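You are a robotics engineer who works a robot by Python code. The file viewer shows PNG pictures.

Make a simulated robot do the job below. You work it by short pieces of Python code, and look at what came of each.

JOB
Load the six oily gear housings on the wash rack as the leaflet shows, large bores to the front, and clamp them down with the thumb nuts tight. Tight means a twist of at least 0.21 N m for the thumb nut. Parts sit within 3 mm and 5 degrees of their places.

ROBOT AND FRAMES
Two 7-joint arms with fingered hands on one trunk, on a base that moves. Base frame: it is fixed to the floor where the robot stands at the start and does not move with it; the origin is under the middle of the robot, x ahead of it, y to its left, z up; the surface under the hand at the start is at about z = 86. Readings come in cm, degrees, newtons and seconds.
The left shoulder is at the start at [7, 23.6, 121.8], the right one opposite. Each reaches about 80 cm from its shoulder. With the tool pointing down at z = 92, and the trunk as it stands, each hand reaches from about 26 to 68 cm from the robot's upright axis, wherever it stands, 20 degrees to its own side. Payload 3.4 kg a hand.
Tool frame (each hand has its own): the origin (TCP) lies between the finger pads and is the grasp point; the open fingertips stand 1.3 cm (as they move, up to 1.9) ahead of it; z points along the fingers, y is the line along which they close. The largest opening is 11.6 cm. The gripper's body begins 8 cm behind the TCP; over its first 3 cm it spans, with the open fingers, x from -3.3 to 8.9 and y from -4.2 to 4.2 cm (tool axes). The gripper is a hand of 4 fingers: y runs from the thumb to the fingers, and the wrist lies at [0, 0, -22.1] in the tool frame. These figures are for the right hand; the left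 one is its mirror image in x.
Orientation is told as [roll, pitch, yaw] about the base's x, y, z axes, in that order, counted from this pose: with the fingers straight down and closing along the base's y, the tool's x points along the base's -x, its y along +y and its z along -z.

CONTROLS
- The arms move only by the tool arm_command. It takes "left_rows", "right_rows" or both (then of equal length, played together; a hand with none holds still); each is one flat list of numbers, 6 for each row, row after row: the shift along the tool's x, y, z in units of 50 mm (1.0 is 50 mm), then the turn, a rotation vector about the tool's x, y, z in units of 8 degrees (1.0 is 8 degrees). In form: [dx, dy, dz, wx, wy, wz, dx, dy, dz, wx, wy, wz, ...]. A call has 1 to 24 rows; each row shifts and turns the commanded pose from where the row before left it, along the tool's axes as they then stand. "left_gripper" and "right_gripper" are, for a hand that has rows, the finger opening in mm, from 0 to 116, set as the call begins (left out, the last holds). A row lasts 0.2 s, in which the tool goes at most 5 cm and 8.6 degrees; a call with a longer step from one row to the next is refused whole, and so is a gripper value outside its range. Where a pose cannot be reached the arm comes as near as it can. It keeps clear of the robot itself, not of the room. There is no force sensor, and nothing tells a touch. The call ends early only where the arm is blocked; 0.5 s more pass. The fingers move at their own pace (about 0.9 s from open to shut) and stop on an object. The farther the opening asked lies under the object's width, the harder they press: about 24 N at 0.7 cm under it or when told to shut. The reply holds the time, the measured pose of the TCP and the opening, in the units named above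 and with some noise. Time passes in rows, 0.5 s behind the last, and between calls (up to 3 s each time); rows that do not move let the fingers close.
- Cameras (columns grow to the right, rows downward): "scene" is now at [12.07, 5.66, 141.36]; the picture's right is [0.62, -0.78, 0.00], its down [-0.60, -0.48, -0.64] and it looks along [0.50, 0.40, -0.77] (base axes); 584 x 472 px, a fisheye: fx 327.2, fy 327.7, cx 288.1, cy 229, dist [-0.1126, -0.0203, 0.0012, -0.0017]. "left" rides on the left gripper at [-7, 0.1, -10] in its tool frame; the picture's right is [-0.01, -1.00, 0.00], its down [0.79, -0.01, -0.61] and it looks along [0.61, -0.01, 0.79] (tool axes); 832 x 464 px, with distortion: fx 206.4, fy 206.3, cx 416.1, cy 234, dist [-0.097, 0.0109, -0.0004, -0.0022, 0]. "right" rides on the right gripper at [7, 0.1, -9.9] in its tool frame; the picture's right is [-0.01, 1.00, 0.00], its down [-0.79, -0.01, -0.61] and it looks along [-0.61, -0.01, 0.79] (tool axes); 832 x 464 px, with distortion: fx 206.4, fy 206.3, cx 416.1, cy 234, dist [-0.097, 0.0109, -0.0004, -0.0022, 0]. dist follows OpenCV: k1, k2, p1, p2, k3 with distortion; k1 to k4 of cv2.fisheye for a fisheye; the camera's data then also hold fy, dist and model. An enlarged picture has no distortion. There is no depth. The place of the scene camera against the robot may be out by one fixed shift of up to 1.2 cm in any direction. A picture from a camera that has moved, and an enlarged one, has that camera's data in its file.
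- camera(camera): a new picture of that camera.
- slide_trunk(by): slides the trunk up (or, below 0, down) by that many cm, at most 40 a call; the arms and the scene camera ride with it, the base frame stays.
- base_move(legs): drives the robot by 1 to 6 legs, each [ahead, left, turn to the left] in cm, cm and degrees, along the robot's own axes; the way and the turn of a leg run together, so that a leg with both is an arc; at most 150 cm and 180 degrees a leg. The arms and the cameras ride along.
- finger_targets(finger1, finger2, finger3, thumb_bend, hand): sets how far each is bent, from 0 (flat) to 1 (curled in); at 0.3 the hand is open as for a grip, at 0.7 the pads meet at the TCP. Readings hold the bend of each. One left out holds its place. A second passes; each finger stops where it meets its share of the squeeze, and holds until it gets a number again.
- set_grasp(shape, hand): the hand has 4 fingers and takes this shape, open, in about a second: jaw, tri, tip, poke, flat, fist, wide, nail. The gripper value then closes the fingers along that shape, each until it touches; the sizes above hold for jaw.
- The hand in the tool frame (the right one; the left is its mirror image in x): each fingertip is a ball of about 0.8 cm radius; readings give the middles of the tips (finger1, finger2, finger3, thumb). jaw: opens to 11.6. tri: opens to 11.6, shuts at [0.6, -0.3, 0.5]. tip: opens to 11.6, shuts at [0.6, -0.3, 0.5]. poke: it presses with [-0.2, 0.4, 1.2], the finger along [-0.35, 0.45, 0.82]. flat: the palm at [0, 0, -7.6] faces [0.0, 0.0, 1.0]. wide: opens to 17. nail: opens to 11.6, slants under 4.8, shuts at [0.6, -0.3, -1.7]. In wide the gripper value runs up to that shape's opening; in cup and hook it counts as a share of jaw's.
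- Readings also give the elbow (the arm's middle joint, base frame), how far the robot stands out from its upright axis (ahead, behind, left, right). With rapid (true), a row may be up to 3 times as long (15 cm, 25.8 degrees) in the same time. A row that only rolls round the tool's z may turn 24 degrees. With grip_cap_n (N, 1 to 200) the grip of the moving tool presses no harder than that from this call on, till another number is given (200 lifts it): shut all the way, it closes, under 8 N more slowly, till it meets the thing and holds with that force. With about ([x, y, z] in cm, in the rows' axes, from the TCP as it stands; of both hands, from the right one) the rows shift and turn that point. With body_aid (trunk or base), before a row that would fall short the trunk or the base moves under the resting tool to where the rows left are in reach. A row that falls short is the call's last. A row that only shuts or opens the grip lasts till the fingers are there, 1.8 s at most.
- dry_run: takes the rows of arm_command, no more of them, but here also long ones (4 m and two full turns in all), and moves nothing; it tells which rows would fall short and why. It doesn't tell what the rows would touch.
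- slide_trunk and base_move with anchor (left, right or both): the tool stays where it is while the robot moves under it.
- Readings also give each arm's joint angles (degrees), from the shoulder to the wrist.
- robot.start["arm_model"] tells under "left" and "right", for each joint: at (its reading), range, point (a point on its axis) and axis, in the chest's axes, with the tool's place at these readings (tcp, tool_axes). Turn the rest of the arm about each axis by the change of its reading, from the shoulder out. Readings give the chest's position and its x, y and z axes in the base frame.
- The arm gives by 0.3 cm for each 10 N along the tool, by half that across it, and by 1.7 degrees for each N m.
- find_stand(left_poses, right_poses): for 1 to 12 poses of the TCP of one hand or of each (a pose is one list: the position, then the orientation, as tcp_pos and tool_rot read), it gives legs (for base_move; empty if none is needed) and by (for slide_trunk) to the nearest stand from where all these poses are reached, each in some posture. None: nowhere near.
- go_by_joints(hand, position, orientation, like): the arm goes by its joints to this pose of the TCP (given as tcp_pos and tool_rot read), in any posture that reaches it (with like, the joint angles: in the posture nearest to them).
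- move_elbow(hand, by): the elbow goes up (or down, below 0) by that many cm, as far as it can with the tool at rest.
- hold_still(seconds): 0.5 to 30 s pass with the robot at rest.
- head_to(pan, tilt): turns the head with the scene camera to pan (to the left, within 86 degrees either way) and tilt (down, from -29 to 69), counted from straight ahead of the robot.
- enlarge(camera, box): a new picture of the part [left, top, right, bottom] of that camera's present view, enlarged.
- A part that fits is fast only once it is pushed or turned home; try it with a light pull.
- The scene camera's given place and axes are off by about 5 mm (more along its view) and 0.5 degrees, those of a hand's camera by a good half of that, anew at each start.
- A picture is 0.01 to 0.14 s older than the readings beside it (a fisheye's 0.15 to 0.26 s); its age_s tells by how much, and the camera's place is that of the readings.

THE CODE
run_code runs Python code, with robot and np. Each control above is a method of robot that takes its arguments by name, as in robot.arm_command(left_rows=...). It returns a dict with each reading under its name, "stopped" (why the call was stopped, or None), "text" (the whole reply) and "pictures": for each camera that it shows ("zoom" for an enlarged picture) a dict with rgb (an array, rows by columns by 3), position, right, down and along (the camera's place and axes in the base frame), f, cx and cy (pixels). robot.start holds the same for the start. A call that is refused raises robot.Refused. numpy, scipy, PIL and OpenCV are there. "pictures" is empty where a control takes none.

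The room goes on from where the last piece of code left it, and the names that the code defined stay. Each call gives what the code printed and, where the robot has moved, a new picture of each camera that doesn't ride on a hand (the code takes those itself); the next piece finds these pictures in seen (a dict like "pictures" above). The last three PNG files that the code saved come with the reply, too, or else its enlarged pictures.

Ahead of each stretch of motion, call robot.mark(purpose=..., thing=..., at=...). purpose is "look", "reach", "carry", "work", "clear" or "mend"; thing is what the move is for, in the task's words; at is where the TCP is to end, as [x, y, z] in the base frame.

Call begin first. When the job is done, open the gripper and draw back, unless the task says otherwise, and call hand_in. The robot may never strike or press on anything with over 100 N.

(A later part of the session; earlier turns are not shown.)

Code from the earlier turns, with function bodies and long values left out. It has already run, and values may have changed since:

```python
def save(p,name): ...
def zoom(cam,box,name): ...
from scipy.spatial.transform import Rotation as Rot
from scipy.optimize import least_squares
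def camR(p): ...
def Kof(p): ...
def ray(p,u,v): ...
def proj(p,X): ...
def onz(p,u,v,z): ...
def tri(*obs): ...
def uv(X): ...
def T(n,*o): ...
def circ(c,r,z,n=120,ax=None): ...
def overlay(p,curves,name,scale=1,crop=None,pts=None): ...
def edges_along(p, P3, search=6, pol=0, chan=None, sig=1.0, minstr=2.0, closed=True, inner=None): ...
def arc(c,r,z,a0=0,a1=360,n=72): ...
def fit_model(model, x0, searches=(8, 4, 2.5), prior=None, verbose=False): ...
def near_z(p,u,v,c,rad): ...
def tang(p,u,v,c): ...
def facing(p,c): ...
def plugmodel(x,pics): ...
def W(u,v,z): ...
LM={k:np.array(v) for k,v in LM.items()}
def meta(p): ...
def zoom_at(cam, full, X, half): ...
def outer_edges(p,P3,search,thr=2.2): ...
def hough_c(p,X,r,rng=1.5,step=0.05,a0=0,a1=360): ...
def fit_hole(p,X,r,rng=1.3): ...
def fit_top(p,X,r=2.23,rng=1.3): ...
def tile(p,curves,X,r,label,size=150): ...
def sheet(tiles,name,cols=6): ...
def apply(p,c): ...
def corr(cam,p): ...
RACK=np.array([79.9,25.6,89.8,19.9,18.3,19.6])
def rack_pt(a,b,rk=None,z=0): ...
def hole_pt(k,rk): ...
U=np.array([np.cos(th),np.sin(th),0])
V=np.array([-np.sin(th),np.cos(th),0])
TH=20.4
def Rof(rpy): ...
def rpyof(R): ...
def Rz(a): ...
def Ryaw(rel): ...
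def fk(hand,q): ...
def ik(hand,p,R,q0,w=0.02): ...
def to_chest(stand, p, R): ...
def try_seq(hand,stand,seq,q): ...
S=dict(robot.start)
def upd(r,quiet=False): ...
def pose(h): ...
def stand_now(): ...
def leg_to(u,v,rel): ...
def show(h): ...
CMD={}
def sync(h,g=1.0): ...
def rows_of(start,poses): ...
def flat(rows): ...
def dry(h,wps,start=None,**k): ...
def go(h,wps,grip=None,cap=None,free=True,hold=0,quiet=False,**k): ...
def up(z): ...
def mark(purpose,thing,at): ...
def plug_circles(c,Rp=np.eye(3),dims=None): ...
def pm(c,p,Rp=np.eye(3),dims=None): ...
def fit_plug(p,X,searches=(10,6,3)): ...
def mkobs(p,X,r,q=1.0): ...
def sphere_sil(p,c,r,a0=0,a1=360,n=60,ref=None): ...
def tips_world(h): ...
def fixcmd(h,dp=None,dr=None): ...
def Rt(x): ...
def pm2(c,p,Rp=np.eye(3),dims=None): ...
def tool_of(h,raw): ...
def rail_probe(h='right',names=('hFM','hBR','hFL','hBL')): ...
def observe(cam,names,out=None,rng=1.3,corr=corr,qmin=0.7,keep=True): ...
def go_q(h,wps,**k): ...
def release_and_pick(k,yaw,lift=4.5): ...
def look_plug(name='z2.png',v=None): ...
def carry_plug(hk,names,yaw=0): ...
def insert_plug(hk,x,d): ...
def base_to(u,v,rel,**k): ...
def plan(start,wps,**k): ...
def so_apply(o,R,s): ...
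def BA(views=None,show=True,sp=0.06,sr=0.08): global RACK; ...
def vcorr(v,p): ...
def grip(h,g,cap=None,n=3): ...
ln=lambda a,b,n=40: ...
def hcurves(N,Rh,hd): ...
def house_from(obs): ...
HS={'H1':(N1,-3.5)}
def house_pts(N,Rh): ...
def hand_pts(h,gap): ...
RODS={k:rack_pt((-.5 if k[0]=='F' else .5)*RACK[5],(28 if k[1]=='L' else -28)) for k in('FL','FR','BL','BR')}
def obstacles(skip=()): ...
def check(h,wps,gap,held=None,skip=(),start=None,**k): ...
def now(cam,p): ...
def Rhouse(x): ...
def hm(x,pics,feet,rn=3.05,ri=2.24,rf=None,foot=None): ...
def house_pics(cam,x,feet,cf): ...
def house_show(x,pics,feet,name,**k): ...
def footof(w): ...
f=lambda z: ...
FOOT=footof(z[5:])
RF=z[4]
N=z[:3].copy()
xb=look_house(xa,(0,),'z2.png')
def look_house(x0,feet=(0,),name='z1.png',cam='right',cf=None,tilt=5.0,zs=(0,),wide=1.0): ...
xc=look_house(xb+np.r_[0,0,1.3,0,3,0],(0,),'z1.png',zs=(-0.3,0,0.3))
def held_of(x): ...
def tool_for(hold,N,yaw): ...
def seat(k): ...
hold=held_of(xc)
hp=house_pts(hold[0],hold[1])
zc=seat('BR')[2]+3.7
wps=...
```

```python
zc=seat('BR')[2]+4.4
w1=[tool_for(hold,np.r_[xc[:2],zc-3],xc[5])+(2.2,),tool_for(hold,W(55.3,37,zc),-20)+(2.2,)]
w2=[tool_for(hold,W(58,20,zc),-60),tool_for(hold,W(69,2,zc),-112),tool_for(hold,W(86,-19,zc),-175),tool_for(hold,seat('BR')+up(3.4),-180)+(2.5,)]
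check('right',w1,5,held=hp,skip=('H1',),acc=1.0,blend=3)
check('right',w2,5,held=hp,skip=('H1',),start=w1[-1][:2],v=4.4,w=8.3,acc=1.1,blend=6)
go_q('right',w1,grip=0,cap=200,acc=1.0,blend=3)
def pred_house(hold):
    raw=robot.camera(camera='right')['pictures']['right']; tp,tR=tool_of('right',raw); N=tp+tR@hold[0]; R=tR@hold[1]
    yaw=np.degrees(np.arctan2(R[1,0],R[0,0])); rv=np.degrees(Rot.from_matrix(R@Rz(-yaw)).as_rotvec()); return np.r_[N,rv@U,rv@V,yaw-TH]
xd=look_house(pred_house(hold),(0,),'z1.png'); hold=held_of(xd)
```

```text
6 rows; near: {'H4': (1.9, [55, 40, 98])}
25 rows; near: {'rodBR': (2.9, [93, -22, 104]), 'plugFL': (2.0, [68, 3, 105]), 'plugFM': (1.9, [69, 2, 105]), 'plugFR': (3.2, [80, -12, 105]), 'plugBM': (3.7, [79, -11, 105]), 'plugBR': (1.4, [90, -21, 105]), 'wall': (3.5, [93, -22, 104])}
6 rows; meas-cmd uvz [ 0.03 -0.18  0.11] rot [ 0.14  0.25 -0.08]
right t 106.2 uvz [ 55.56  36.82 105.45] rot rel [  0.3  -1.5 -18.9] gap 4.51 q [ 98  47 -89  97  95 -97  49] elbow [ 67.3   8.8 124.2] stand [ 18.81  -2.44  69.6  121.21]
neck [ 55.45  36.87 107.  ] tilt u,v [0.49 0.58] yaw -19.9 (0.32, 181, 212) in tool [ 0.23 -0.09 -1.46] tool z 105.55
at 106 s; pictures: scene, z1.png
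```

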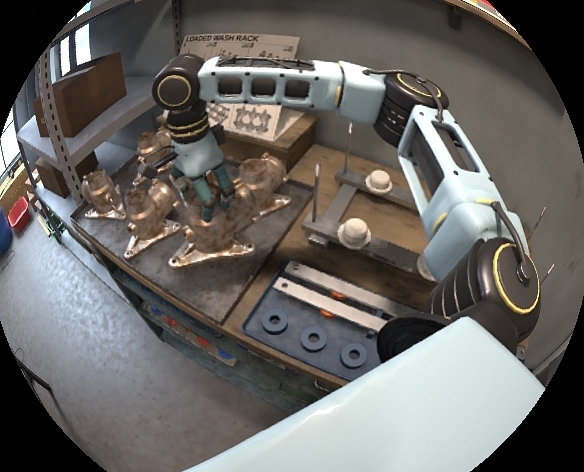

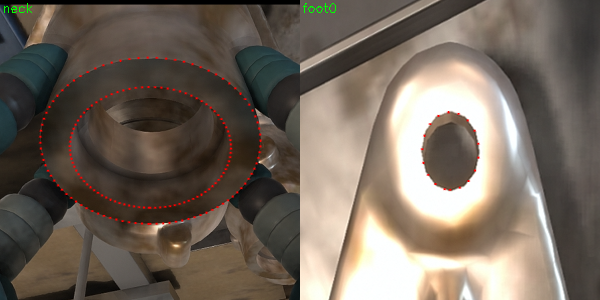

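```python
sync('right',0.5)
w2=[tool_for(hold,W(58,20,zc),-60),tool_for(hold,W(69,2,zc),-112),tool_for(hold,W(86,-19,zc),-173),tool_for(hold,seat('BR')+up(3.4),-180)+(3.0,)]
print(len(plan(CMD['right'],w2,v=4.5,w=8.4,acc=1.25,blend=6)))
go_q('right',w2,v=4.5,w=8.4,acc=1.25,blend=6)
v,raw=observe('right',['qBM','qFR','qFM','qBL','qFL'],'z3.png',qmin=0.65); save(raw,'z2.png')
for k,o in v['obs'].items(): print(k,uv(o['X'])-uv(LM[k]),round(o['q'],2))
xe=look_house(pred_house(hold),(0,),'z1.png'); print('seat',uv(seat('BR')))
```

```text
24
24 rows; meas-cmd uvz [ 0.27  0.31 -0.11] rot [-0.04  0.08  0.33]
right t 112.7 uvz [ 93.28 -21.69 104.26] rot rel [   0.2   -2.3 -178.7] gap 4.43 q [ 82 119 -78  57  91 -98  96] elbow [ 63.5 -22.8 123.7] stand [ 18.81  -2.44  69.6  121.53]
qBM [-0.25 -0.2   0.  ] 0.92
qBL [-0.36 -0.19  0.  ] 0.83
qFL [-0.2  -0.25  0.  ] 0.96
neck [ 93.77 -21.62 105.76] tilt u,v [-0.11 -0.  ] yaw -179.4 (0.19, 200, 216) in tool [ 0.43 -0.08 -1.37] tool z 104.40
seat [ 93.3  -21.9  102.43]
at 113 s; pictures: scene, z3.png, z2.png, z1.png
```

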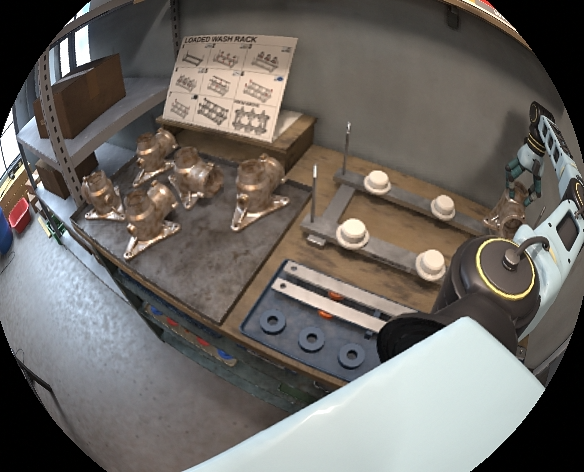

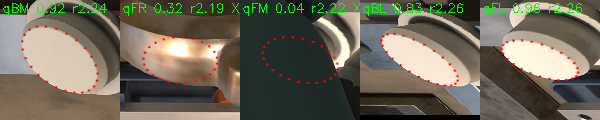

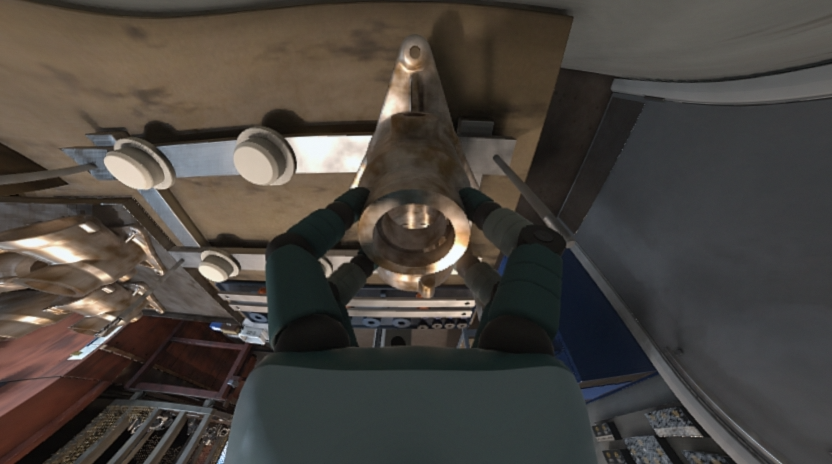

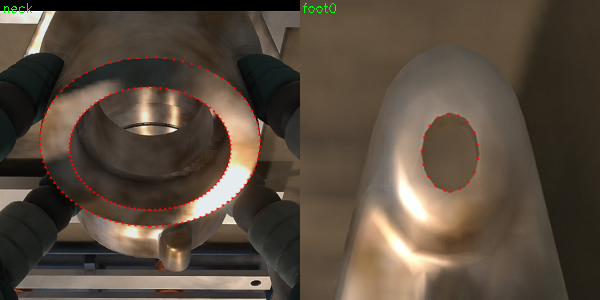

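```python
BA(show=1)
def rail_fit(v,row,vc,name='z2.png',span=(-12,12),skip=5.5,cam='right',box=None):
    # offset of the rack's rail edges and rod foot as seen, in the table frame
    a=(-.5 if row=='F' else .5)*RACK[5]; full=vcorr(v,robot.camera(camera=cam)['pictures'][cam]); pics=[]
    for sg in(-1,1):
        b0,b1=sorted([vc+sg*skip,np.clip(vc+sg*13,-29.5,29.5)]); z=zoom_at(cam,full,rack_pt(a,(b0+b1)/2),4.5)
        if z is not None: pics.append((vcorr(v,z),b0,b1))
    def model(x): return [(p,np.linspace(rack_pt(a+e+x[0],b0,z=x[1]),rack_pt(a+e+x[0],b1,z=x[1]),30),dict(minstr=1.5,inner=rack_pt(a,vc))) for p,b0,b1 in pics for e in(-2.2,2.2)]
    x,q=fit_model(model,[0,0],searches=(7,4),prior=lambda x:x[1:]/0.05)
    t=[tile(p,[m[1] for m in model(x) if m[0] is p]+[circ(RODS[row+s_],0.4,RACK[2],30) for s_ in'LR'],rack_pt(a,(b0+b1)/2),3.2,'rail',size=400) for p,b0,b1 in pics]; sheet(t,name)
    print('rail seen at du %.2f dz %.2f'%tuple(x),q); return x
RODS={k:rack_pt((-.5 if k[0]=='F' else .5)*RACK[5],(28 if k[1]=='L' else -28)) for k in('FL','FR','BL','BR')}
rf=rail_fit(v,'B',-RACK[4])
xe=look_house(xe,(0,),'z1.png',cf=lambda p:vcorr(v,p))
base=xe[:3]+Rhouse(xe)@[0,0,-12]; print('plug - base',uv(LM['hBR']-base))
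```

```text
right [-0.03 -0.26 -0.53  0.13 -0.12 -0.19] +- [0.05 0.15 0.19 0.05 0.06 0.07]
rack [79.42 25.82 89.68 20.41 18.47 19.48] {'p': 91.45, 'b': 89.48, 'q': 92.58} stands {1: [-0.04, 0.05, -0.01], 2: [-0.02, -0.1, 0.01], 3: [0.03, 0.02, 0.01]}
right [ 0.02  0.02  0.02  0.02  0.01 -0.04] mm {'qBM': 0.27, 'qBL': 0.7, 'qFL': 0.3}
rail seen at du -0.05 dz 0.03 (0.29, 100, 102)
neck [ 93.88 -21.54 105.82] tilt u,v [-0.07  0.01] yaw -179.5 (0.18, 202, 215) in tool [ 0.54 -0.15 -1.44] tool z 104.40
plug - base [-0.69 -0.4  -4.14]
at 113 s; pictures: z2.png, z1.png
```

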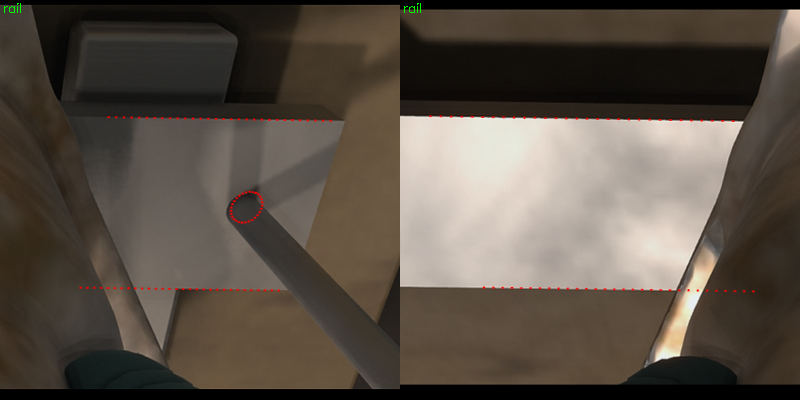

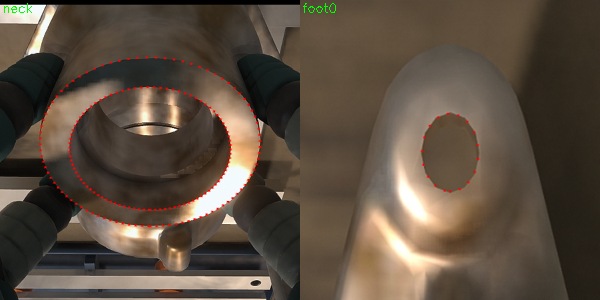

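```python
def lower_house(k,x,du=0.0,dv=0.0,press=0.25,yaw=180):
    Rt_=Rz(yaw+TH)@Rhouse(x).T; p0,R0c=CMD['right']
    raw=robot.camera(camera='right')['pictures']['right']; tp,_=tool_of('right',raw); lever=x[:3]-tp
    tgt=seat(k)+du*U+dv*V; d=tgt-x[:3]-(Rt_@lever-lever); print('move',uv(d))
    free=max(0,x[2]-12-(RACK[2]+3.3)-0.35)
    go_q('right',[(p0+np.r_[d[:2],-free],Rt_@R0c,0.8),(p0+d+up(-press),None,0.7)],blend=0.2,hold=1)
    v,raw=observe('right',[q for q in QVIS if q!='q'+k],None,qmin=0.7,keep=False)
    x2=look_house(np.r_[tgt,0,0,yaw],(0,),'z1.png'); print('seat error',uv(x2[:3]-seat(k)),{k:uv(o['X']-LM[k])[:2] for k,o in v['obs'].items()}); return x2
QVIS=['qBM','qBL','qFL','qFM','qFR']
xf=lower_house('BR',xe,du=-0.03)
z=zoom('scene',[465,170,545,260],'z2.png')
```

```text
move [-0.73 -0.4  -3.34]
7 rows; meas-cmd uvz [0.26 0.24 0.12] rot [-0.1  -0.11  0.46]
right t 114.8 uvz [ 92.55 -22.16 100.91] rot rel [   0.2   -2.1 -179.1] gap 4.43 q [ 85 122 -86  60  93 -93  98] elbow [ 62.6 -23.9 122.9] stand [ 18.81  -2.44  69.6  121.49]
neck [ 93.12 -21.86 102.4 ] tilt u,v [ 0.06 -0.09] yaw 179.9 (0.17, 199, 217) in tool [ 0.52 -0.13 -1.44] tool z 100.98
seat error [-0.07  0.1  -0.08] {'qBM': array([0.11, 0.01]), 'qBL': array([ 0.05, -0.03]), 'qFL': array([ 0.28, -0.08])}
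at 115 s; pictures: scene, z1.png, z2.png
```

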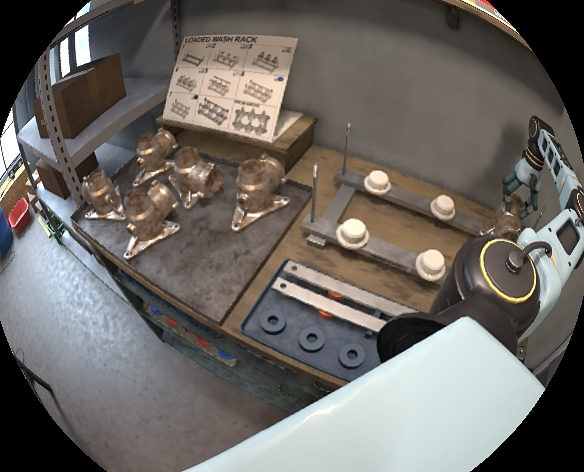

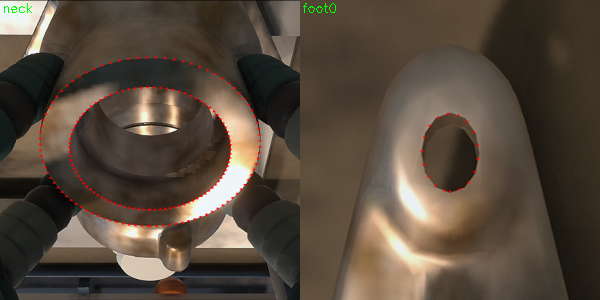

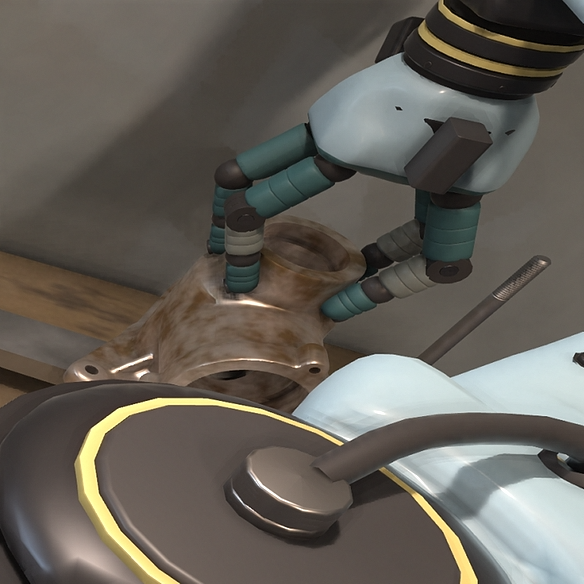

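```python
HS['H1']=(seat('BR'),180.0)
vs5,raw=observe('scene',['bFL','bBL','qFL','qFM','qBM','qBL'],None,rng=2.0); BA(show=1)
ZN=98.2+ (RACK[2]-89.63)
def scene_house(k,feet,v,name):
    N,y=HS[k]; cf=lambda p:vcorr(v,p); x0=np.r_[N[:2],ZN,0,0,y]; pics=house_pics('scene',x0,feet,cf)
    X,sc=hough_c(pics['n'],x0[:3],2.24,1.0,0.06); x0[:2]=X[:2]
    z,q=fit_model(lambda z:hm(np.r_[z[:2],ZN,0,0,z[2]],pics,feet,rn=3.04),[x0[0],x0[1],y],searches=(10,6,3))
    x=np.r_[z[:2],ZN,0,0,z[2]]; house_show(x,pics,feet,name,rn=3.04); print(k,uv(N),round(y,1),'->',uv(x[:3]),round(z[2],1),q); return x
xs=scene_house('H4',[0,1],vs5,'z1.png'); HS['H4']=(xs[:3],xs[5])
xs=scene_house('H5',[1],vs5,'z2.png'); HS['H5']=(xs[:3],xs[5])
xs=scene_house('H2',[0,1],vs5,'z3.png'); HS['H2']=(xs[:3],xs[5])
N,y=HS['H4']; p0,Rc=CMD['right']
wps=[(p0+up(4.5),None,3),(W(88,-12,108.5),Ryaw(-150)),(W(80,10,109),Ryaw(-70)),(W(75.3,33,109),Ryaw(y-5)),(N+up(4),Ryaw(y),3),(N+up(-1.55),None,2.2)]
check('right',wps,7.2,blend=5,w=8.4)
dry('right',[w_[:2] for w_ in wps])
```

```text
scene [-0.15  0.64 -1.03  0.19 -0.32 -0.21] +- [0.18 0.23 0.23 0.2  0.2  0.19]
rack [79.42 25.81 89.68 20.41 18.47 19.48] {'p': 91.45, 'b': 89.48, 'q': 92.58} stands {1: [-0.04, 0.05, -0.01], 2: [-0.02, -0.1, 0.01], 3: [0.03, 0.02, 0.01]}
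scene [-0.15 -0.06  0.04  0.01 -0.08  0.06] mm {'bFL': 0.03, 'bBL': 0.06, 'qFL': 0.25, 'qFM': 0.27, 'qBM': 0.45, 'qBL': 0.71}
H4 [75.02 40.37 98.16] 4.2 -> [75.02 40.38 98.25] 2.7 (0.47, 184, 238)
H5 [73.14 59.1  98.16] -91.3 -> [72.3  58.73 98.25] -90.2 (1.32, 61, 163)
H2 [55.07 59.29 98.16] 3.6 -> [55.19 58.38 98.25] 4.9 (1.39, 72, 181)
30 rows; near: {'rodFL': (2.6, [76, 28, 109]), 'rodBR': (2.2, [92, -22, 101]), 'H1': (0.4, [92, -22, 102]), 'H4': (0.9, [75, 40, 99])}
dry: every row is in reach
right fingertips at the last pose, as now bent (base frame): [[53.2, 66.2, 96.4], [57.0, 67.1, 96.4], [58.9, 62.6, 96.3], [55.7, 60.5, 96.3]]
at 115 s; pictures: scene, z1.png, z2.png, z3.png
```

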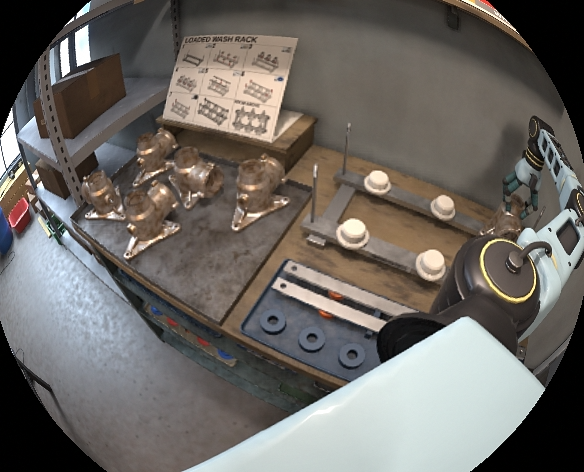

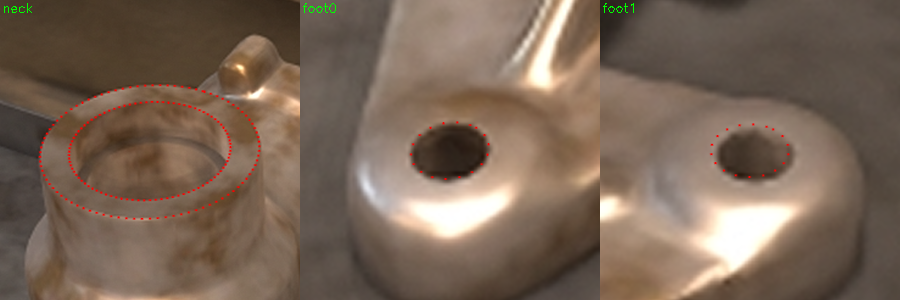

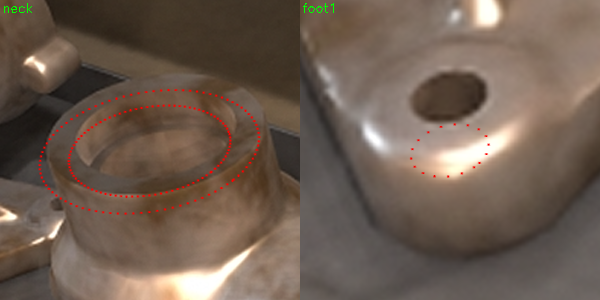

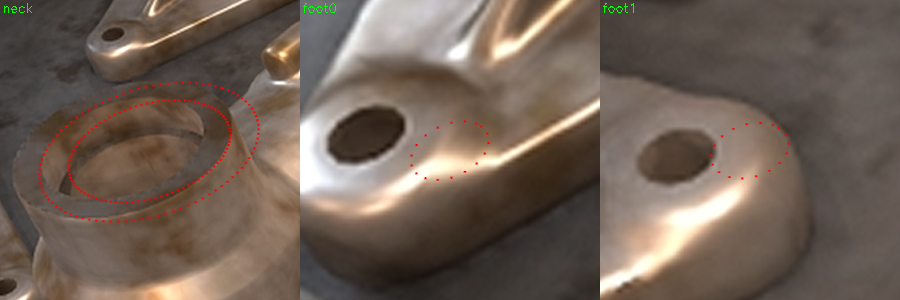

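```python
HS['H5']=(W(73.14,59.1,ZN),-91.3); HS['H2']=(W(55.07,59.29,ZN),3.6)
def let_go(h,g,wps,wait=2,**k):
    # open first, then draw back, in one call
    poses=[CMD[h]]*wait+plan(CMD[h],wps,**k)
    r=upd(robot.arm_command(**{h+'_rows':flat(rows_of(CMD[h],poses)),h+'_gripper':g,'grip_cap_n':200})); CMD[h]=poses[-1]
    if 'short' in r['text']: print(r['text'][-300:])
    show(h)
mark('clear','gear housing',p0+up(7))
let_go('right',72,[(p0+up(3.5),None,2.5),(W(91.5,-19.5,108),Ryaw(-165),3)],blend=2)
v,raw=observe('right',['qBM','qFR','qFM','qBL','qFL'],None,qmin=0.7); BA(show=1)
xg=look_house(np.r_[seat('BR'),0,0,180],(0,1,2),'z1.png',cf=lambda p:vcorr(v,p)); print('placed error',uv(xg[:3]-seat('BR')))
sync('right',0.5)
mark('reach','gear housing',N+up(-1.55))
wps=[(W(81,8,109),Ryaw(-85)),(W(75.5,34,109),Ryaw(y-18)),(N+up(5),Ryaw(y),3.5)]
check('right',wps,7.2,blend=6,w=8.4)
go_q('right',wps,blend=6,w=8.4); sync('right',0.5)
xa=look_house(np.r_[N,0,0,y],(0,1,2),'z2.png',wide=0.6)
```

```text
right t 118.3 uvz [ 91.74 -19.26 108.02] rot rel [  -0.1   -0.1 -164.9] gap 7.25 q [  80  123  -72   67   91 -101   90] elbow [ 62.1 -24.2 124.4] stand [ 18.81  -2.44  69.6  121.51]
right [-0.01 -0.26 -0.54  0.13 -0.11 -0.2 ] +- [0.05 0.15 0.19 0.05 0.06 0.07]
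rack [79.41 25.84 89.68 20.44 18.47 19.48] {'p': 91.45, 'b': 89.48, 'q': 92.58} stands {1: [-0.03, 0.06, -0.0], 2: [-0.02, -0.1, 0.02], 3: [0.02, 0.01, -0.01]}
right [ 0.01 -0.02  0.07 -0.03  0.04 -0.02] mm {'qBM': 0.36, 'qFR': 0.64, 'qBL': 0.73, 'qFL': 0.28}
neck [ 93.09 -21.96 102.47] tilt u,v [0.04 0.07] yaw 180.1 (0.18, 222, 244) in tool [0.56 3.06 5.59] tool z 108.06
placed error [-0.1  -0.04 -0.  ]
23 rows; near: {'rodFL': (2.6, [77, 27, 109]), 'wallshelf': (4.0, [92, -19, 108])}
23 rows; meas-cmd uvz [ 0.07  0.02 -0.05] rot [-0.09 -0.3   0.24]
right t 124.1 uvz [ 75.09  40.4  103.2 ] rot rel [-0.1 -0.3  2.9] gap 7.24 q [  85   41  -71   52   77 -100  -14] elbow [ 66.5  11.1 120.9] stand [ 18.81  -2.44  69.6  121.83]
neck [75.06 40.27 98.22] tilt u,v [-0.06  0.11] yaw 2.1 (0.24, 255, 286) in tool [ 0.1  -0.15  5.05] tool z 103.27
at 124 s; pictures: scene, z1.png, z2.png
```

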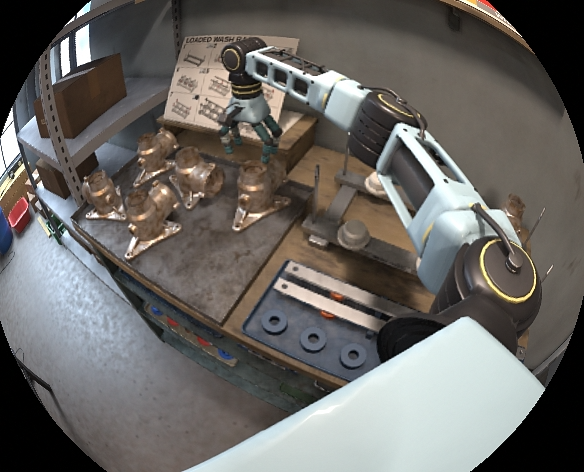

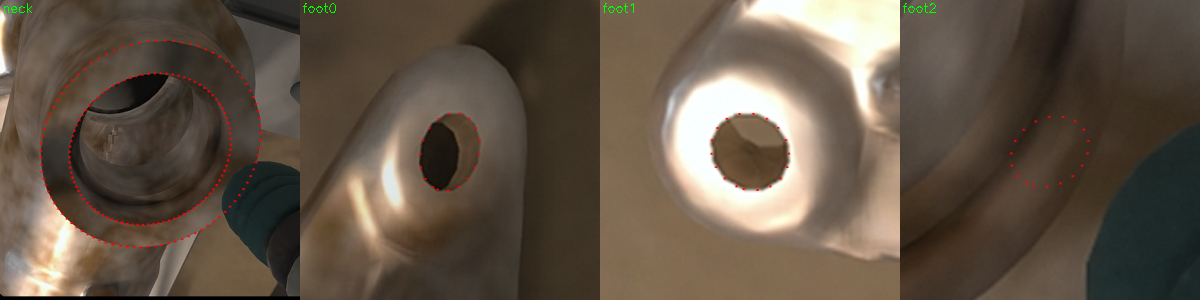

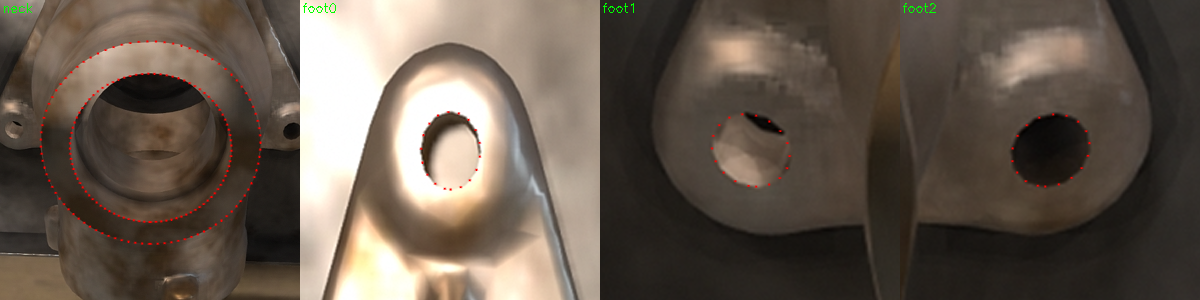

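```python
def grasp_house(k,x,yaw):
    HS[k]=(x[:3].copy(),x[5]); raw=robot.camera(camera='right')['pictures']['right']; tp,tR=tool_of('right',raw); d=x[:3]-tp; p0=CMD['right'][0]
    go_q('right',[(p0+np.r_[d[:2],min(0,d[2]+2.2)],Ryaw(yaw),2.5),(p0+d+up(-1.6),None,2.2)],blend=1)
    grip('right',0,cap=200,n=4)
    xb=look_house(x,(0,) if abs((yaw-x[5]+180)%360-180)<45 else (1,2),'z1.png',wide=0.5); return xb
xb=grasp_house('H4',xa,xa[5]); hold=held_of(xb); hp=house_pts(*hold)
zc=seat('BM')[2]+4.4
mark('carry','gear housing',seat('BM')+up(-1.5))
w1=[tool_for(hold,np.r_[xb[:2],zc-3],xb[5])+(2.0,),tool_for(hold,W(70,39,zc),-10)+(3,),tool_for(hold,W(61.5,31,zc),-40)+(3,)]
w2=[tool_for(hold,W(60,18,zc),-80),tool_for(hold,W(70,3,zc),-130),tool_for(hold,W(86,-3.3,zc),-176),tool_for(hold,seat('BM')+up(3.4),-180)+(3.0,)]
check('right',w1,5,held=hp,skip=('H4',),acc=1.0,blend=4)
check('right',w2,5,held=hp,skip=('H4',),start=w1[-1][:2],v=4.2,w=8.3,acc=1.1,blend=6)
```

```text
4 rows; meas-cmd uvz [-0.06 -0.02 -0.01] rot [-0.    0.1  -0.11]
right t 125.4 uvz [74.9  40.21 96.56] rot rel [-0.   0.1  2. ] gap 7.24 q [ 79  42 -73  53  78 -92 -13] elbow [ 66.6  10.7 117.9] stand [ 18.81  -2.44  69.6  121.88]
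gap 4.52 tips [[1.83, 2.97, 0.41], [-1.89, 3.03, 0.47], [-1.9, -2.87, 0.43], [1.97, -3.0, 0.42]]
neck [75.1  40.29 98.2 ] tilt u,v [-0.01 -0.13] yaw 2.4 (0.25, 181, 209) in tool [ 0.04  0.03 -1.61] tool z 96.58
11 rows; near: {'rodFL': (3.0, [66, 35, 105]), 'H5': (2.3, [75, 40, 101]), 'riser': (2.2, [75, 40, 100])}
22 rows; near: {'rodFL': (2.9, [61, 28, 105]), 'plugFL': (1.9, [67, 7, 105]), 'plugFM': (1.9, [73, 2, 105]), 'plugBM': (1.4, [92, -3, 104]), 'H1': (3.6, [93, -3, 104]), 'wall': (3.7, [93, -3, 104])}
at 127 s; pictures: scene, z1.png
```

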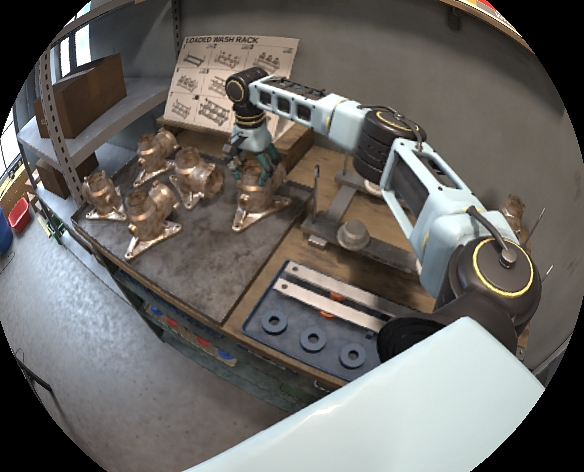

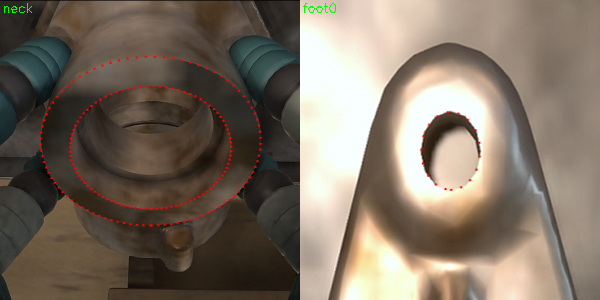

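```python
go_q('right',w1,acc=1.0,blend=4)
xd=look_house(pred_house(hold),(0,),'z1.png'); h2=held_of(xd)
tilt_change=np.degrees(np.linalg.norm(Rot.from_matrix(hold[1].T@h2[1]).as_rotvec())); print('slip',h2[0]-hold[0],tilt_change)
assert abs(h2[0][2]-hold[0][2])<0.4 and tilt_change<4
hold=h2; sync('right',0.5)
w2=[tool_for(hold,W(60,18,zc),-80),tool_for(hold,W(70,3,zc),-130),tool_for(hold,W(86,-3.3,zc),-176),tool_for(hold,seat('BM')+up(3.4),-180)+(3.0,)]
go_q('right',w2,v=4.2,w=8.3,acc=1.1,blend=6)
def look_place(k,names):
    v,raw=observe('right',names,'z3.png',qmin=0.68); BA(show=1)
    rf=rail_fit(v,k[0],{'L':1,'M':0,'R':-1}[k[1]]*RACK[4])
    xe=look_house(pred_house(hold),(0,),'z1.png',cf=lambda p:vcorr(v,p))
    base=xe[:3]+Rhouse(xe)@[0,0,-12]; print('plug - base',uv(LM['h'+k]-base)); return xe,rf
xe,rf=look_place('BM',['qBL','qFL','qFM','qFR'])
```

```text
11 rows; meas-cmd uvz [-0.14  0.06 -0.02] rot [0.23 0.2  0.03]
right t 131.0 uvz [ 61.37  31.02 105.24] rot rel [  0.4   0.4 -40.3] gap 4.51 q [  78   61  -66  106   88 -104   64] elbow [ 70.5   2.2 120. ] stand [ 18.81  -2.44  69.6  121.79]
neck [ 61.47  31.03 106.85] tilt u,v [0.91 1.33] yaw -40.5 (0.23, 197, 210) in tool [ 0.01  0.06 -1.54] tool z 105.30
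slip [-0.03  0.03  0.07] 1.5768079867435307
22 rows; meas-cmd uvz [ 0.09  0.02 -0.07] rot [-0.19  0.11  0.28]
right t 137.1 uvz [ 93.21  -3.39 104.26] rot rel [   0.8   -1.5 -179.6] gap 4.48 q [ 70 108 -70  72  95 -95 125] elbow [ 66.7 -18.4 124.6] stand [ 18.81  -2.44  69.6  121.64]
right [-0.01 -0.25 -0.52  0.13 -0.12 -0.19] +- [0.04 0.15 0.19 0.05 0.06 0.07]
rack [79.43 25.84 89.66 20.41 18.47 19.48] {'p': 91.44, 'b': 89.47, 'q': 92.58} stands {1: [-0.03, 0.05, -0.01], 2: [-0.02, -0.1, 0.02], 3: [0.03, 0.01, -0.0]}
right [-0.03 -0.01  0.02  0.    0.03  0.02] mm {'qBL': 0.3}
rail seen at du 0.01 dz -0.03 (0.33, 107, 111)
neck [ 93.28  -3.31 105.83] tilt u,v [-0.65 -0.46] yaw -179.9 (0.17, 199, 217) in tool [ 0.   -0.02 -1.48] tool z 104.35
plug - base [-0.18 -0.02 -4.17]
at 137 s; pictures: scene, z3.png, z2.png, z1.png
```

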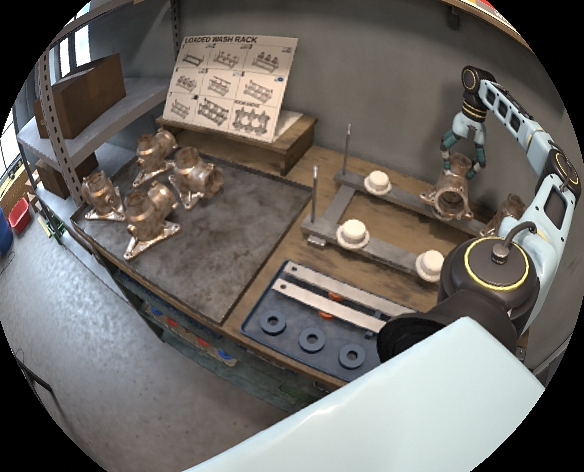

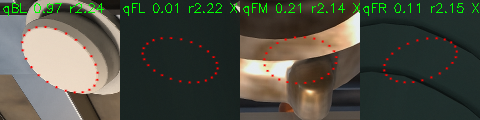

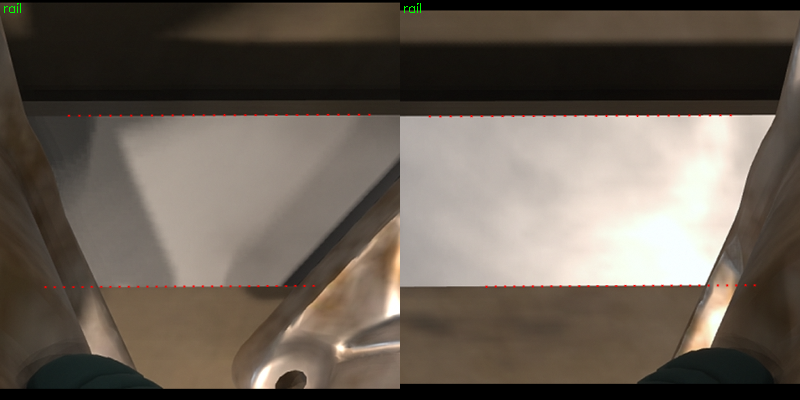

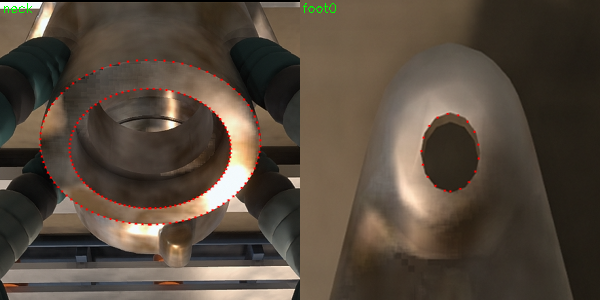

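```python
xf=lower_house('BM',xe)
z=zoom('scene',[410,150,500,240],'z2.png')
```

```text
move [-0.1  -0.14 -3.37]
7 rows; meas-cmd uvz [0.15 0.08 0.13] rot [-0.04 -0.05 -0.1 ]
right t 139.2 uvz [ 93.18  -3.47 100.84] rot rel [  0.   -1.8 179.9] gap 4.48 q [ 70 108 -76  72  98 -88 124] elbow [ 67.1 -18.3 124.7] stand [ 18.81  -2.44  69.6  121.53]
neck [ 93.24  -3.34 102.44] tilt u,v [0.04 0.09] yaw 180.2 (0.18, 193, 214) in tool [ 0.02 -0.02 -1.47] tool z 100.98
seat error [ 0.05  0.12 -0.02] {'qBL': array([-0.05,  0.04])}
at 139 s; pictures: scene, z1.png, z2.png
```

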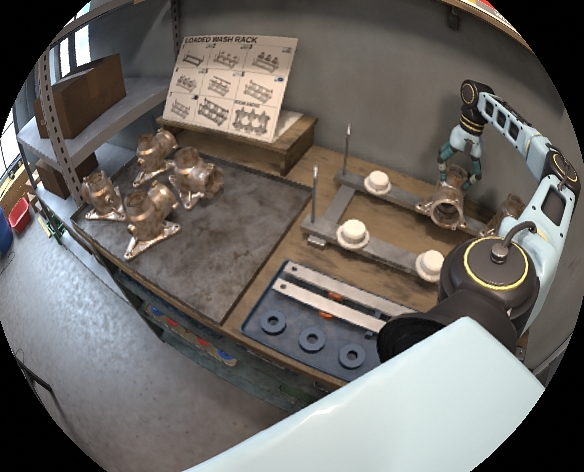

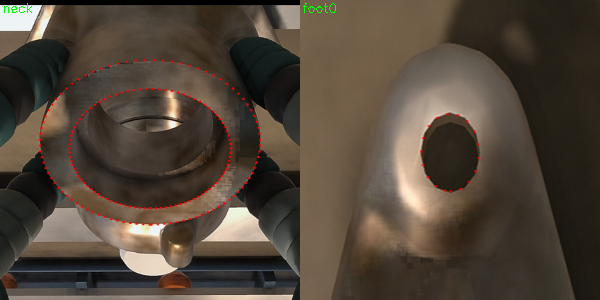

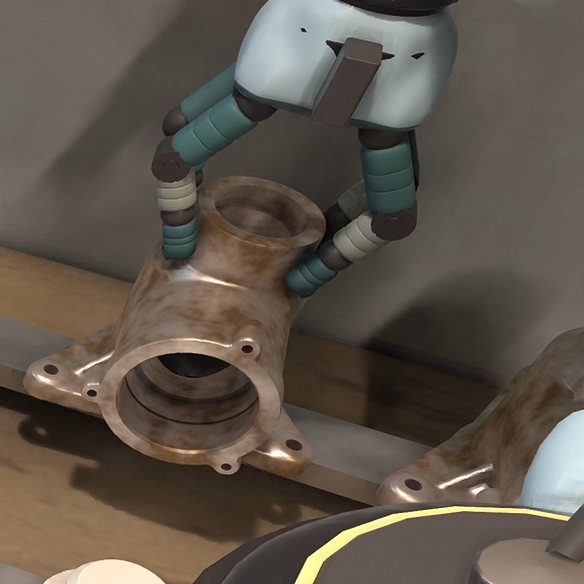

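```python
HS['H4']=(seat('BM'),180.0); p0=CMD['right'][0]
mark('clear','gear housing',W(85,1,108.5))
let_go('right',72,[(p0+up(3.5),None,2.5),(W(85,1,108.5),Ryaw(-160),3.5)],blend=2.5)
N,y=HS['H5']; mark('reach','gear housing',N+up(-1.55))
base_to(17.3,23,55); sync('right',0.7); sync('left',0.7); show('right')
v,raw=observe('right',['qBL','qFR','qFM','qFL'],'z3.png',qmin=0.7); BA(show=1); save(raw,'z2.png')
xg=look_house(np.r_[seat('BM'),0,0,180],(0,2),'z1.png',cf=lambda p:vcorr(v,p)); print('placed error',uv(xg[:3]-seat('BM')))
wps=[(W(76,32,109.5),Ryaw(-130)),(W(73.3,54,108),Ryaw(y-5)),(N+up(5),Ryaw(y),3.5)]
check('right',wps,7.2,blend=6)
dry('right',[w_[:2] for w_ in wps]+[(N+up(-1.6),None),(N+up(7),None),(W(60,35,105.3),Ryaw(-110)),(W(60,15,105.3),Ryaw(-140)),(W(80,12,105.3),Ryaw(-180)),(seat('BL')+up(-1.6),None)])
```

```text
right t 142.4 uvz [ 84.77   1.05 108.68] rot rel [  -0.     0.1 -159.8] gap 7.21 q [  75  116  -66   98   98 -100  123] elbow [ 64.4 -21.1 125.6] stand [ 18.81  -2.44  69.6  121.77]
leg [21.88, 13.2, -14.6] -> [ 17.21  22.5   55.5  121.94] []
right t 144.6 uvz [ 81.88   9.63 108.65] rot rel [   0.    -0.1 -174.2] gap 7.21 q [  75  116  -66   98   98 -100  123] elbow [ 56.7  -7.3 125.3] stand [ 17.21  22.5   55.5  121.94]
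right [ 0.   -0.26 -0.53  0.13 -0.11 -0.2 ] +- [0.04 0.15 0.19 0.05 0.06 0.06]
rack [79.39 25.88 89.65 20.44 18.47 19.48] {'p': 91.43, 'b': 89.46, 'q': 92.58} stands {2: [-0.04, -0.08, 0.02], 3: [-0.01, 0.05, -0.0], 4: [0.1, -0.08, -0.01]}
right [ 0.01 -0.01  0.03 -0.01  0.    0.  ] mm {'qBL': 0.42, 'qFR': 0.15, 'qFL': 0.52}
neck [ 93.18  -3.38 102.55] tilt u,v [ 0.21 -0.01] yaw 180.6 (0.28, 120, 132) in tool [ 9.97 14.19  6.3 ] tool z 108.82
placed error [0.01 0.04 0.1 ]
15 rows; near: {'rodFL': (2.8, [79, 22, 109])}
dry: right hand would fall short: row 7, 8 (row 7: joint 4 at its end (1 is at the shoulder); short by 12.3 cm and 18.0 degrees; another posture of the arm reaches the last pose; with body_aid the robot looks for a place from which the rows are in reach)
right fingertips at the last pose, as now bent (base frame): [[85.5, 42.9, 100.3], [81.9, 41.6, 100.3], [78.8, 49.9, 100.3], [82.3, 51.2, 100.3]]
at 145 s; pictures: scene, z3.png, z2.png, z1.png
```

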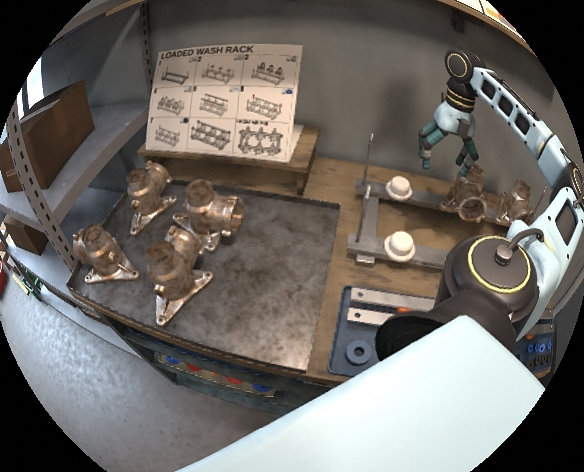

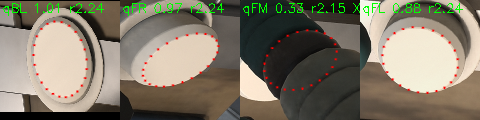

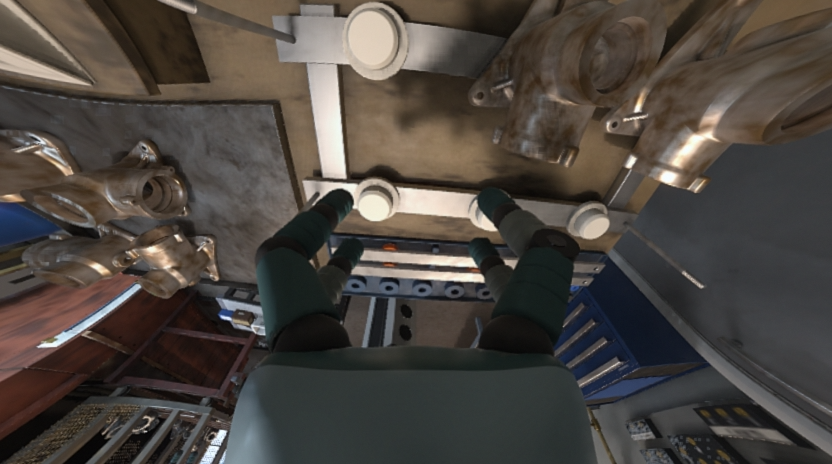

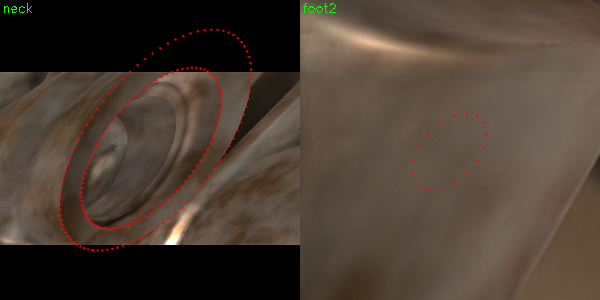

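```python
hold0=(np.array([0,0,-1.55]),Ryaw(0).T@Rz(TH)); hp0=house_pts(*hold0); zc=seat('BL')[2]+4.4
def route5(hold,N,y):
    w1=[tool_for(hold,np.r_[N[:2],zc-3],y)+(2.0,),tool_for(hold,W(72,52,zc),-95)+(3,),tool_for(hold,W(65.5,37,zc),-112)+(3.5,)]
    w2=[tool_for(hold,W(64.8,21,zc),-118),tool_for(hold,W(66.5,10,zc),-145),tool_for(hold,W(80,11.5,zc),-176),tool_for(hold,seat('BL')+up(3.4),-180)+(3.0,)]
    return w1,w2
w1,w2=route5(hold0,N,y); st=tool_for(hold0,N,y)
check('right',w1,5,held=hp0,skip=('H5',),start=st,acc=1.0,blend=4)
check('right',w2,5,held=hp0,skip=('H5',),start=w1[-1][:2],v=3.8,acc=1.1,blend=5)
dry('right',[w_[:2] for w_ in wps]+[st]+[w_[:2] for w_ in w1+w2]+[tool_for(hold0,seat('BL'),-180)])
```

```text
13 rows; near: {'H2': (1.2, [73, 58, 102]), 'H6': (3.7, [73, 59, 98])}
19 rows; near: {'rodFL': (1.2, [65, 17, 105]), 'rodBL': (2.8, [93, 15, 104]), 'plugFL': (1.8, [81, 12, 105]), 'plugFM': (4.0, [74, 11, 105]), 'plugBL': (1.3, [89, 14, 105]), 'H4': (3.4, [92, 15, 104]), 'wall': (3.8, [93, 15, 104])}
dry: every row is in reach
right fingertips at the last pose, as now bent (base frame): [[85.5, 42.9, 100.4], [81.9, 41.6, 100.4], [78.8, 49.9, 100.4], [82.3, 51.2, 100.4]]
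at 145 s; pictures: scene
```

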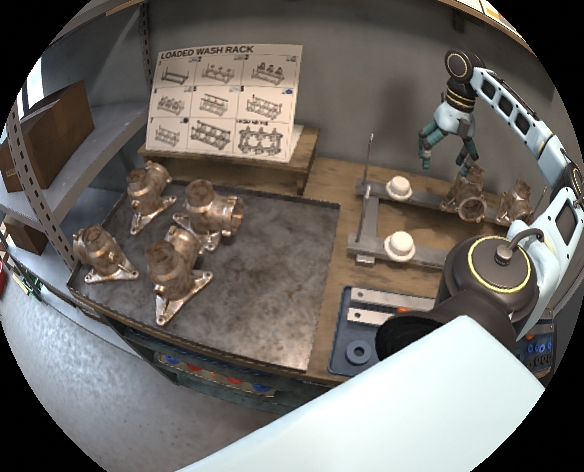

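```python
def route5(hold,N,y):
    w1=[tool_for(hold,N+up(1.5),y)+(1.5,),tool_for(hold,np.r_[N[:2]+1.3*U[:2],zc-4],y)+(2.2,),tool_for(hold,W(73.5,50,zc),-94)+(3,),tool_for(hold,W(66,37,zc),-106)+(3.5,)]
    w2=[tool_for(hold,W(64.3,24,zc),-108),tool_for(hold,W(64.5,11,zc),-116),tool_for(hold,W(72,8.5,zc),-155),tool_for(hold,W(83,12,zc),-178),tool_for(hold,seat('BL')+up(3.4),-180)+(3.0,)]
    return w1,w2
w1,w2=route5(hold0,N,y)
check('right',w1,5,held=hp0,skip=('H5',),start=st,acc=1.0,blend=4)
check('right',w2,5,held=hp0,skip=('H5',),start=w1[-1][:2],v=3.8,acc=1.1,blend=5)
r=dry('right',[w_[:2] for w_ in wps]+[st]+[w_[:2] for w_ in w1+w2]+[tool_for(hold0,seat('BL'),-180)])
assert 'every row' in r['text']
go_q('right',wps,blend=6); sync('right',0.5)
xa=look_house(np.r_[N,0,0,y],(0,1,2),'z2.png',wide=0.6)
```

```text
13 rows; near: {'H2': (1.6, [73, 59, 98]), 'H6': (3.6, [73, 59, 98])}
21 rows; near: {'rodFL': (1.9, [65, 31, 105]), 'rodBL': (2.8, [93, 15, 104]), 'plugFL': (1.9, [81, 11, 105]), 'plugFM': (2.6, [73, 9, 105]), 'plugBL': (1.4, [92, 15, 104]), 'H4': (3.4, [92, 15, 104]), 'wall': (3.8, [93, 15, 104])}
dry: every row is in reach
right fingertips at the last pose, as now bent (base frame): [[85.5, 42.9, 100.4], [81.9, 41.6, 100.4], [78.8, 49.8, 100.4], [82.3, 51.1, 100.4]]
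15 rows; meas-cmd uvz [-0.18 -0.26 -0.07] rot [-0.1 -0.1 -0.1]
right t 148.9 uvz [ 72.96  58.84 103.18] rot rel [  0.1  -0.1 -91.4] gap 7.21 q [  86   27  -71   51   76 -100   78] elbow [ 63.4  30.2 120.7] stand [ 17.2   22.5   55.5  121.89]
neck [73.17 59.17 98.17] tilt u,v [-0.05  0.02] yaw -91.7 (0.24, 265, 283) in tool [0.13 0.09 4.98] tool z 103.16
at 149 s; pictures: scene, z2.png
```

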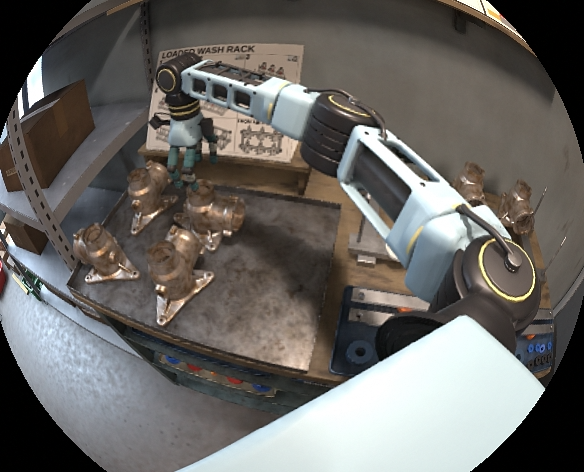

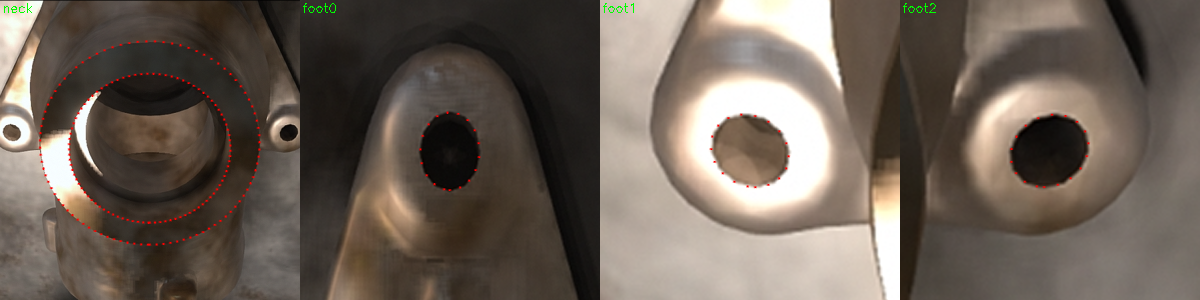

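```python
xb=grasp_house('H5',xa,xa[5]); hold=held_of(xb)
assert np.linalg.norm(hold[0][:2])<0.5
mark('carry','gear housing',seat('BL')+up(-1.5))
w1,w2=route5(hold,xb[:3],xb[5])
go_q('right',w1,acc=1.0,blend=4)
def recheck():
    global hold
    xd=look_house(pred_house(hold),(0,),'z1.png'); h2=held_of(xd)
    tc=np.degrees(np.linalg.norm(Rot.from_matrix(hold[1].T@h2[1]).as_rotvec())); print('slip',h2[0]-hold[0],tc)
    assert abs(h2[0][2]-hold[0][2])<0.4 and tc<4
    hold=h2; sync('right',0.5)
recheck()
w1,w2=route5(hold,xb[:3],xb[5])
go_q('right',w2,v=3.8,acc=1.1,blend=5)
xe,rf=look_place('BL',['qFL','qFM','qFR'])
```

```text
4 rows; meas-cmd uvz [ 0.18 -0.09  0.07] rot [-0.2   0.01 -0.2 ]
right t 150.3 uvz [73.33 59.01 96.7 ] rot rel [  0.   -0.2 -91.9] gap 7.21 q [ 79  27 -72  49  74 -94  78] elbow [ 63.3  30.  117.9] stand [ 17.2   22.5   55.5  121.89]
gap 4.71 tips [[1.96, 2.8, 0.41], [-1.9, 2.66, 0.35], [-1.84, -3.2, 0.35], [1.88, -3.32, 0.36]]
neck [73.13 59.18 98.24] tilt u,v [-0.06 -0.01] yaw -91.6 (0.24, 184, 210) in tool [ 0.11 -0.19 -1.53] tool z 96.71
13 rows; meas-cmd uvz [ 0.08 -0.03 -0.07] rot [0.13 0.02 0.12]
right t 156.5 uvz [ 66.24  36.81 105.25] rot rel [   0.1    0.1 -106.1] gap 4.59 q [  73   77  -61  120   93 -102  113] elbow [ 67.    6.9 120.9] stand [ 17.2   22.5   55.5  121.81]
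neck [ 65.49  36.86 107.  ] tilt u,v [ 2.94 -6.1 ] yaw -105.0 (1.27, 70, 165) in tool [-0.34 -0.74 -1.63] tool z 105.37
slip [-0.45 -0.55 -0.1 ] 6.613535644525351
Traceback (most recent call last):
  File "code73", line 13, in <module>
    recheck()
    ~~~~~~~^^
  File "code73", line 11, in recheck
    assert abs(h2[0][2]-hold[0][2])<0.4 and tc<4
           ^^^^^^^^^^^^^^^^^^^^^^^^^^^^^^^^^^^^^
AssertionError
at 157 s; pictures: scene, z1.png
```

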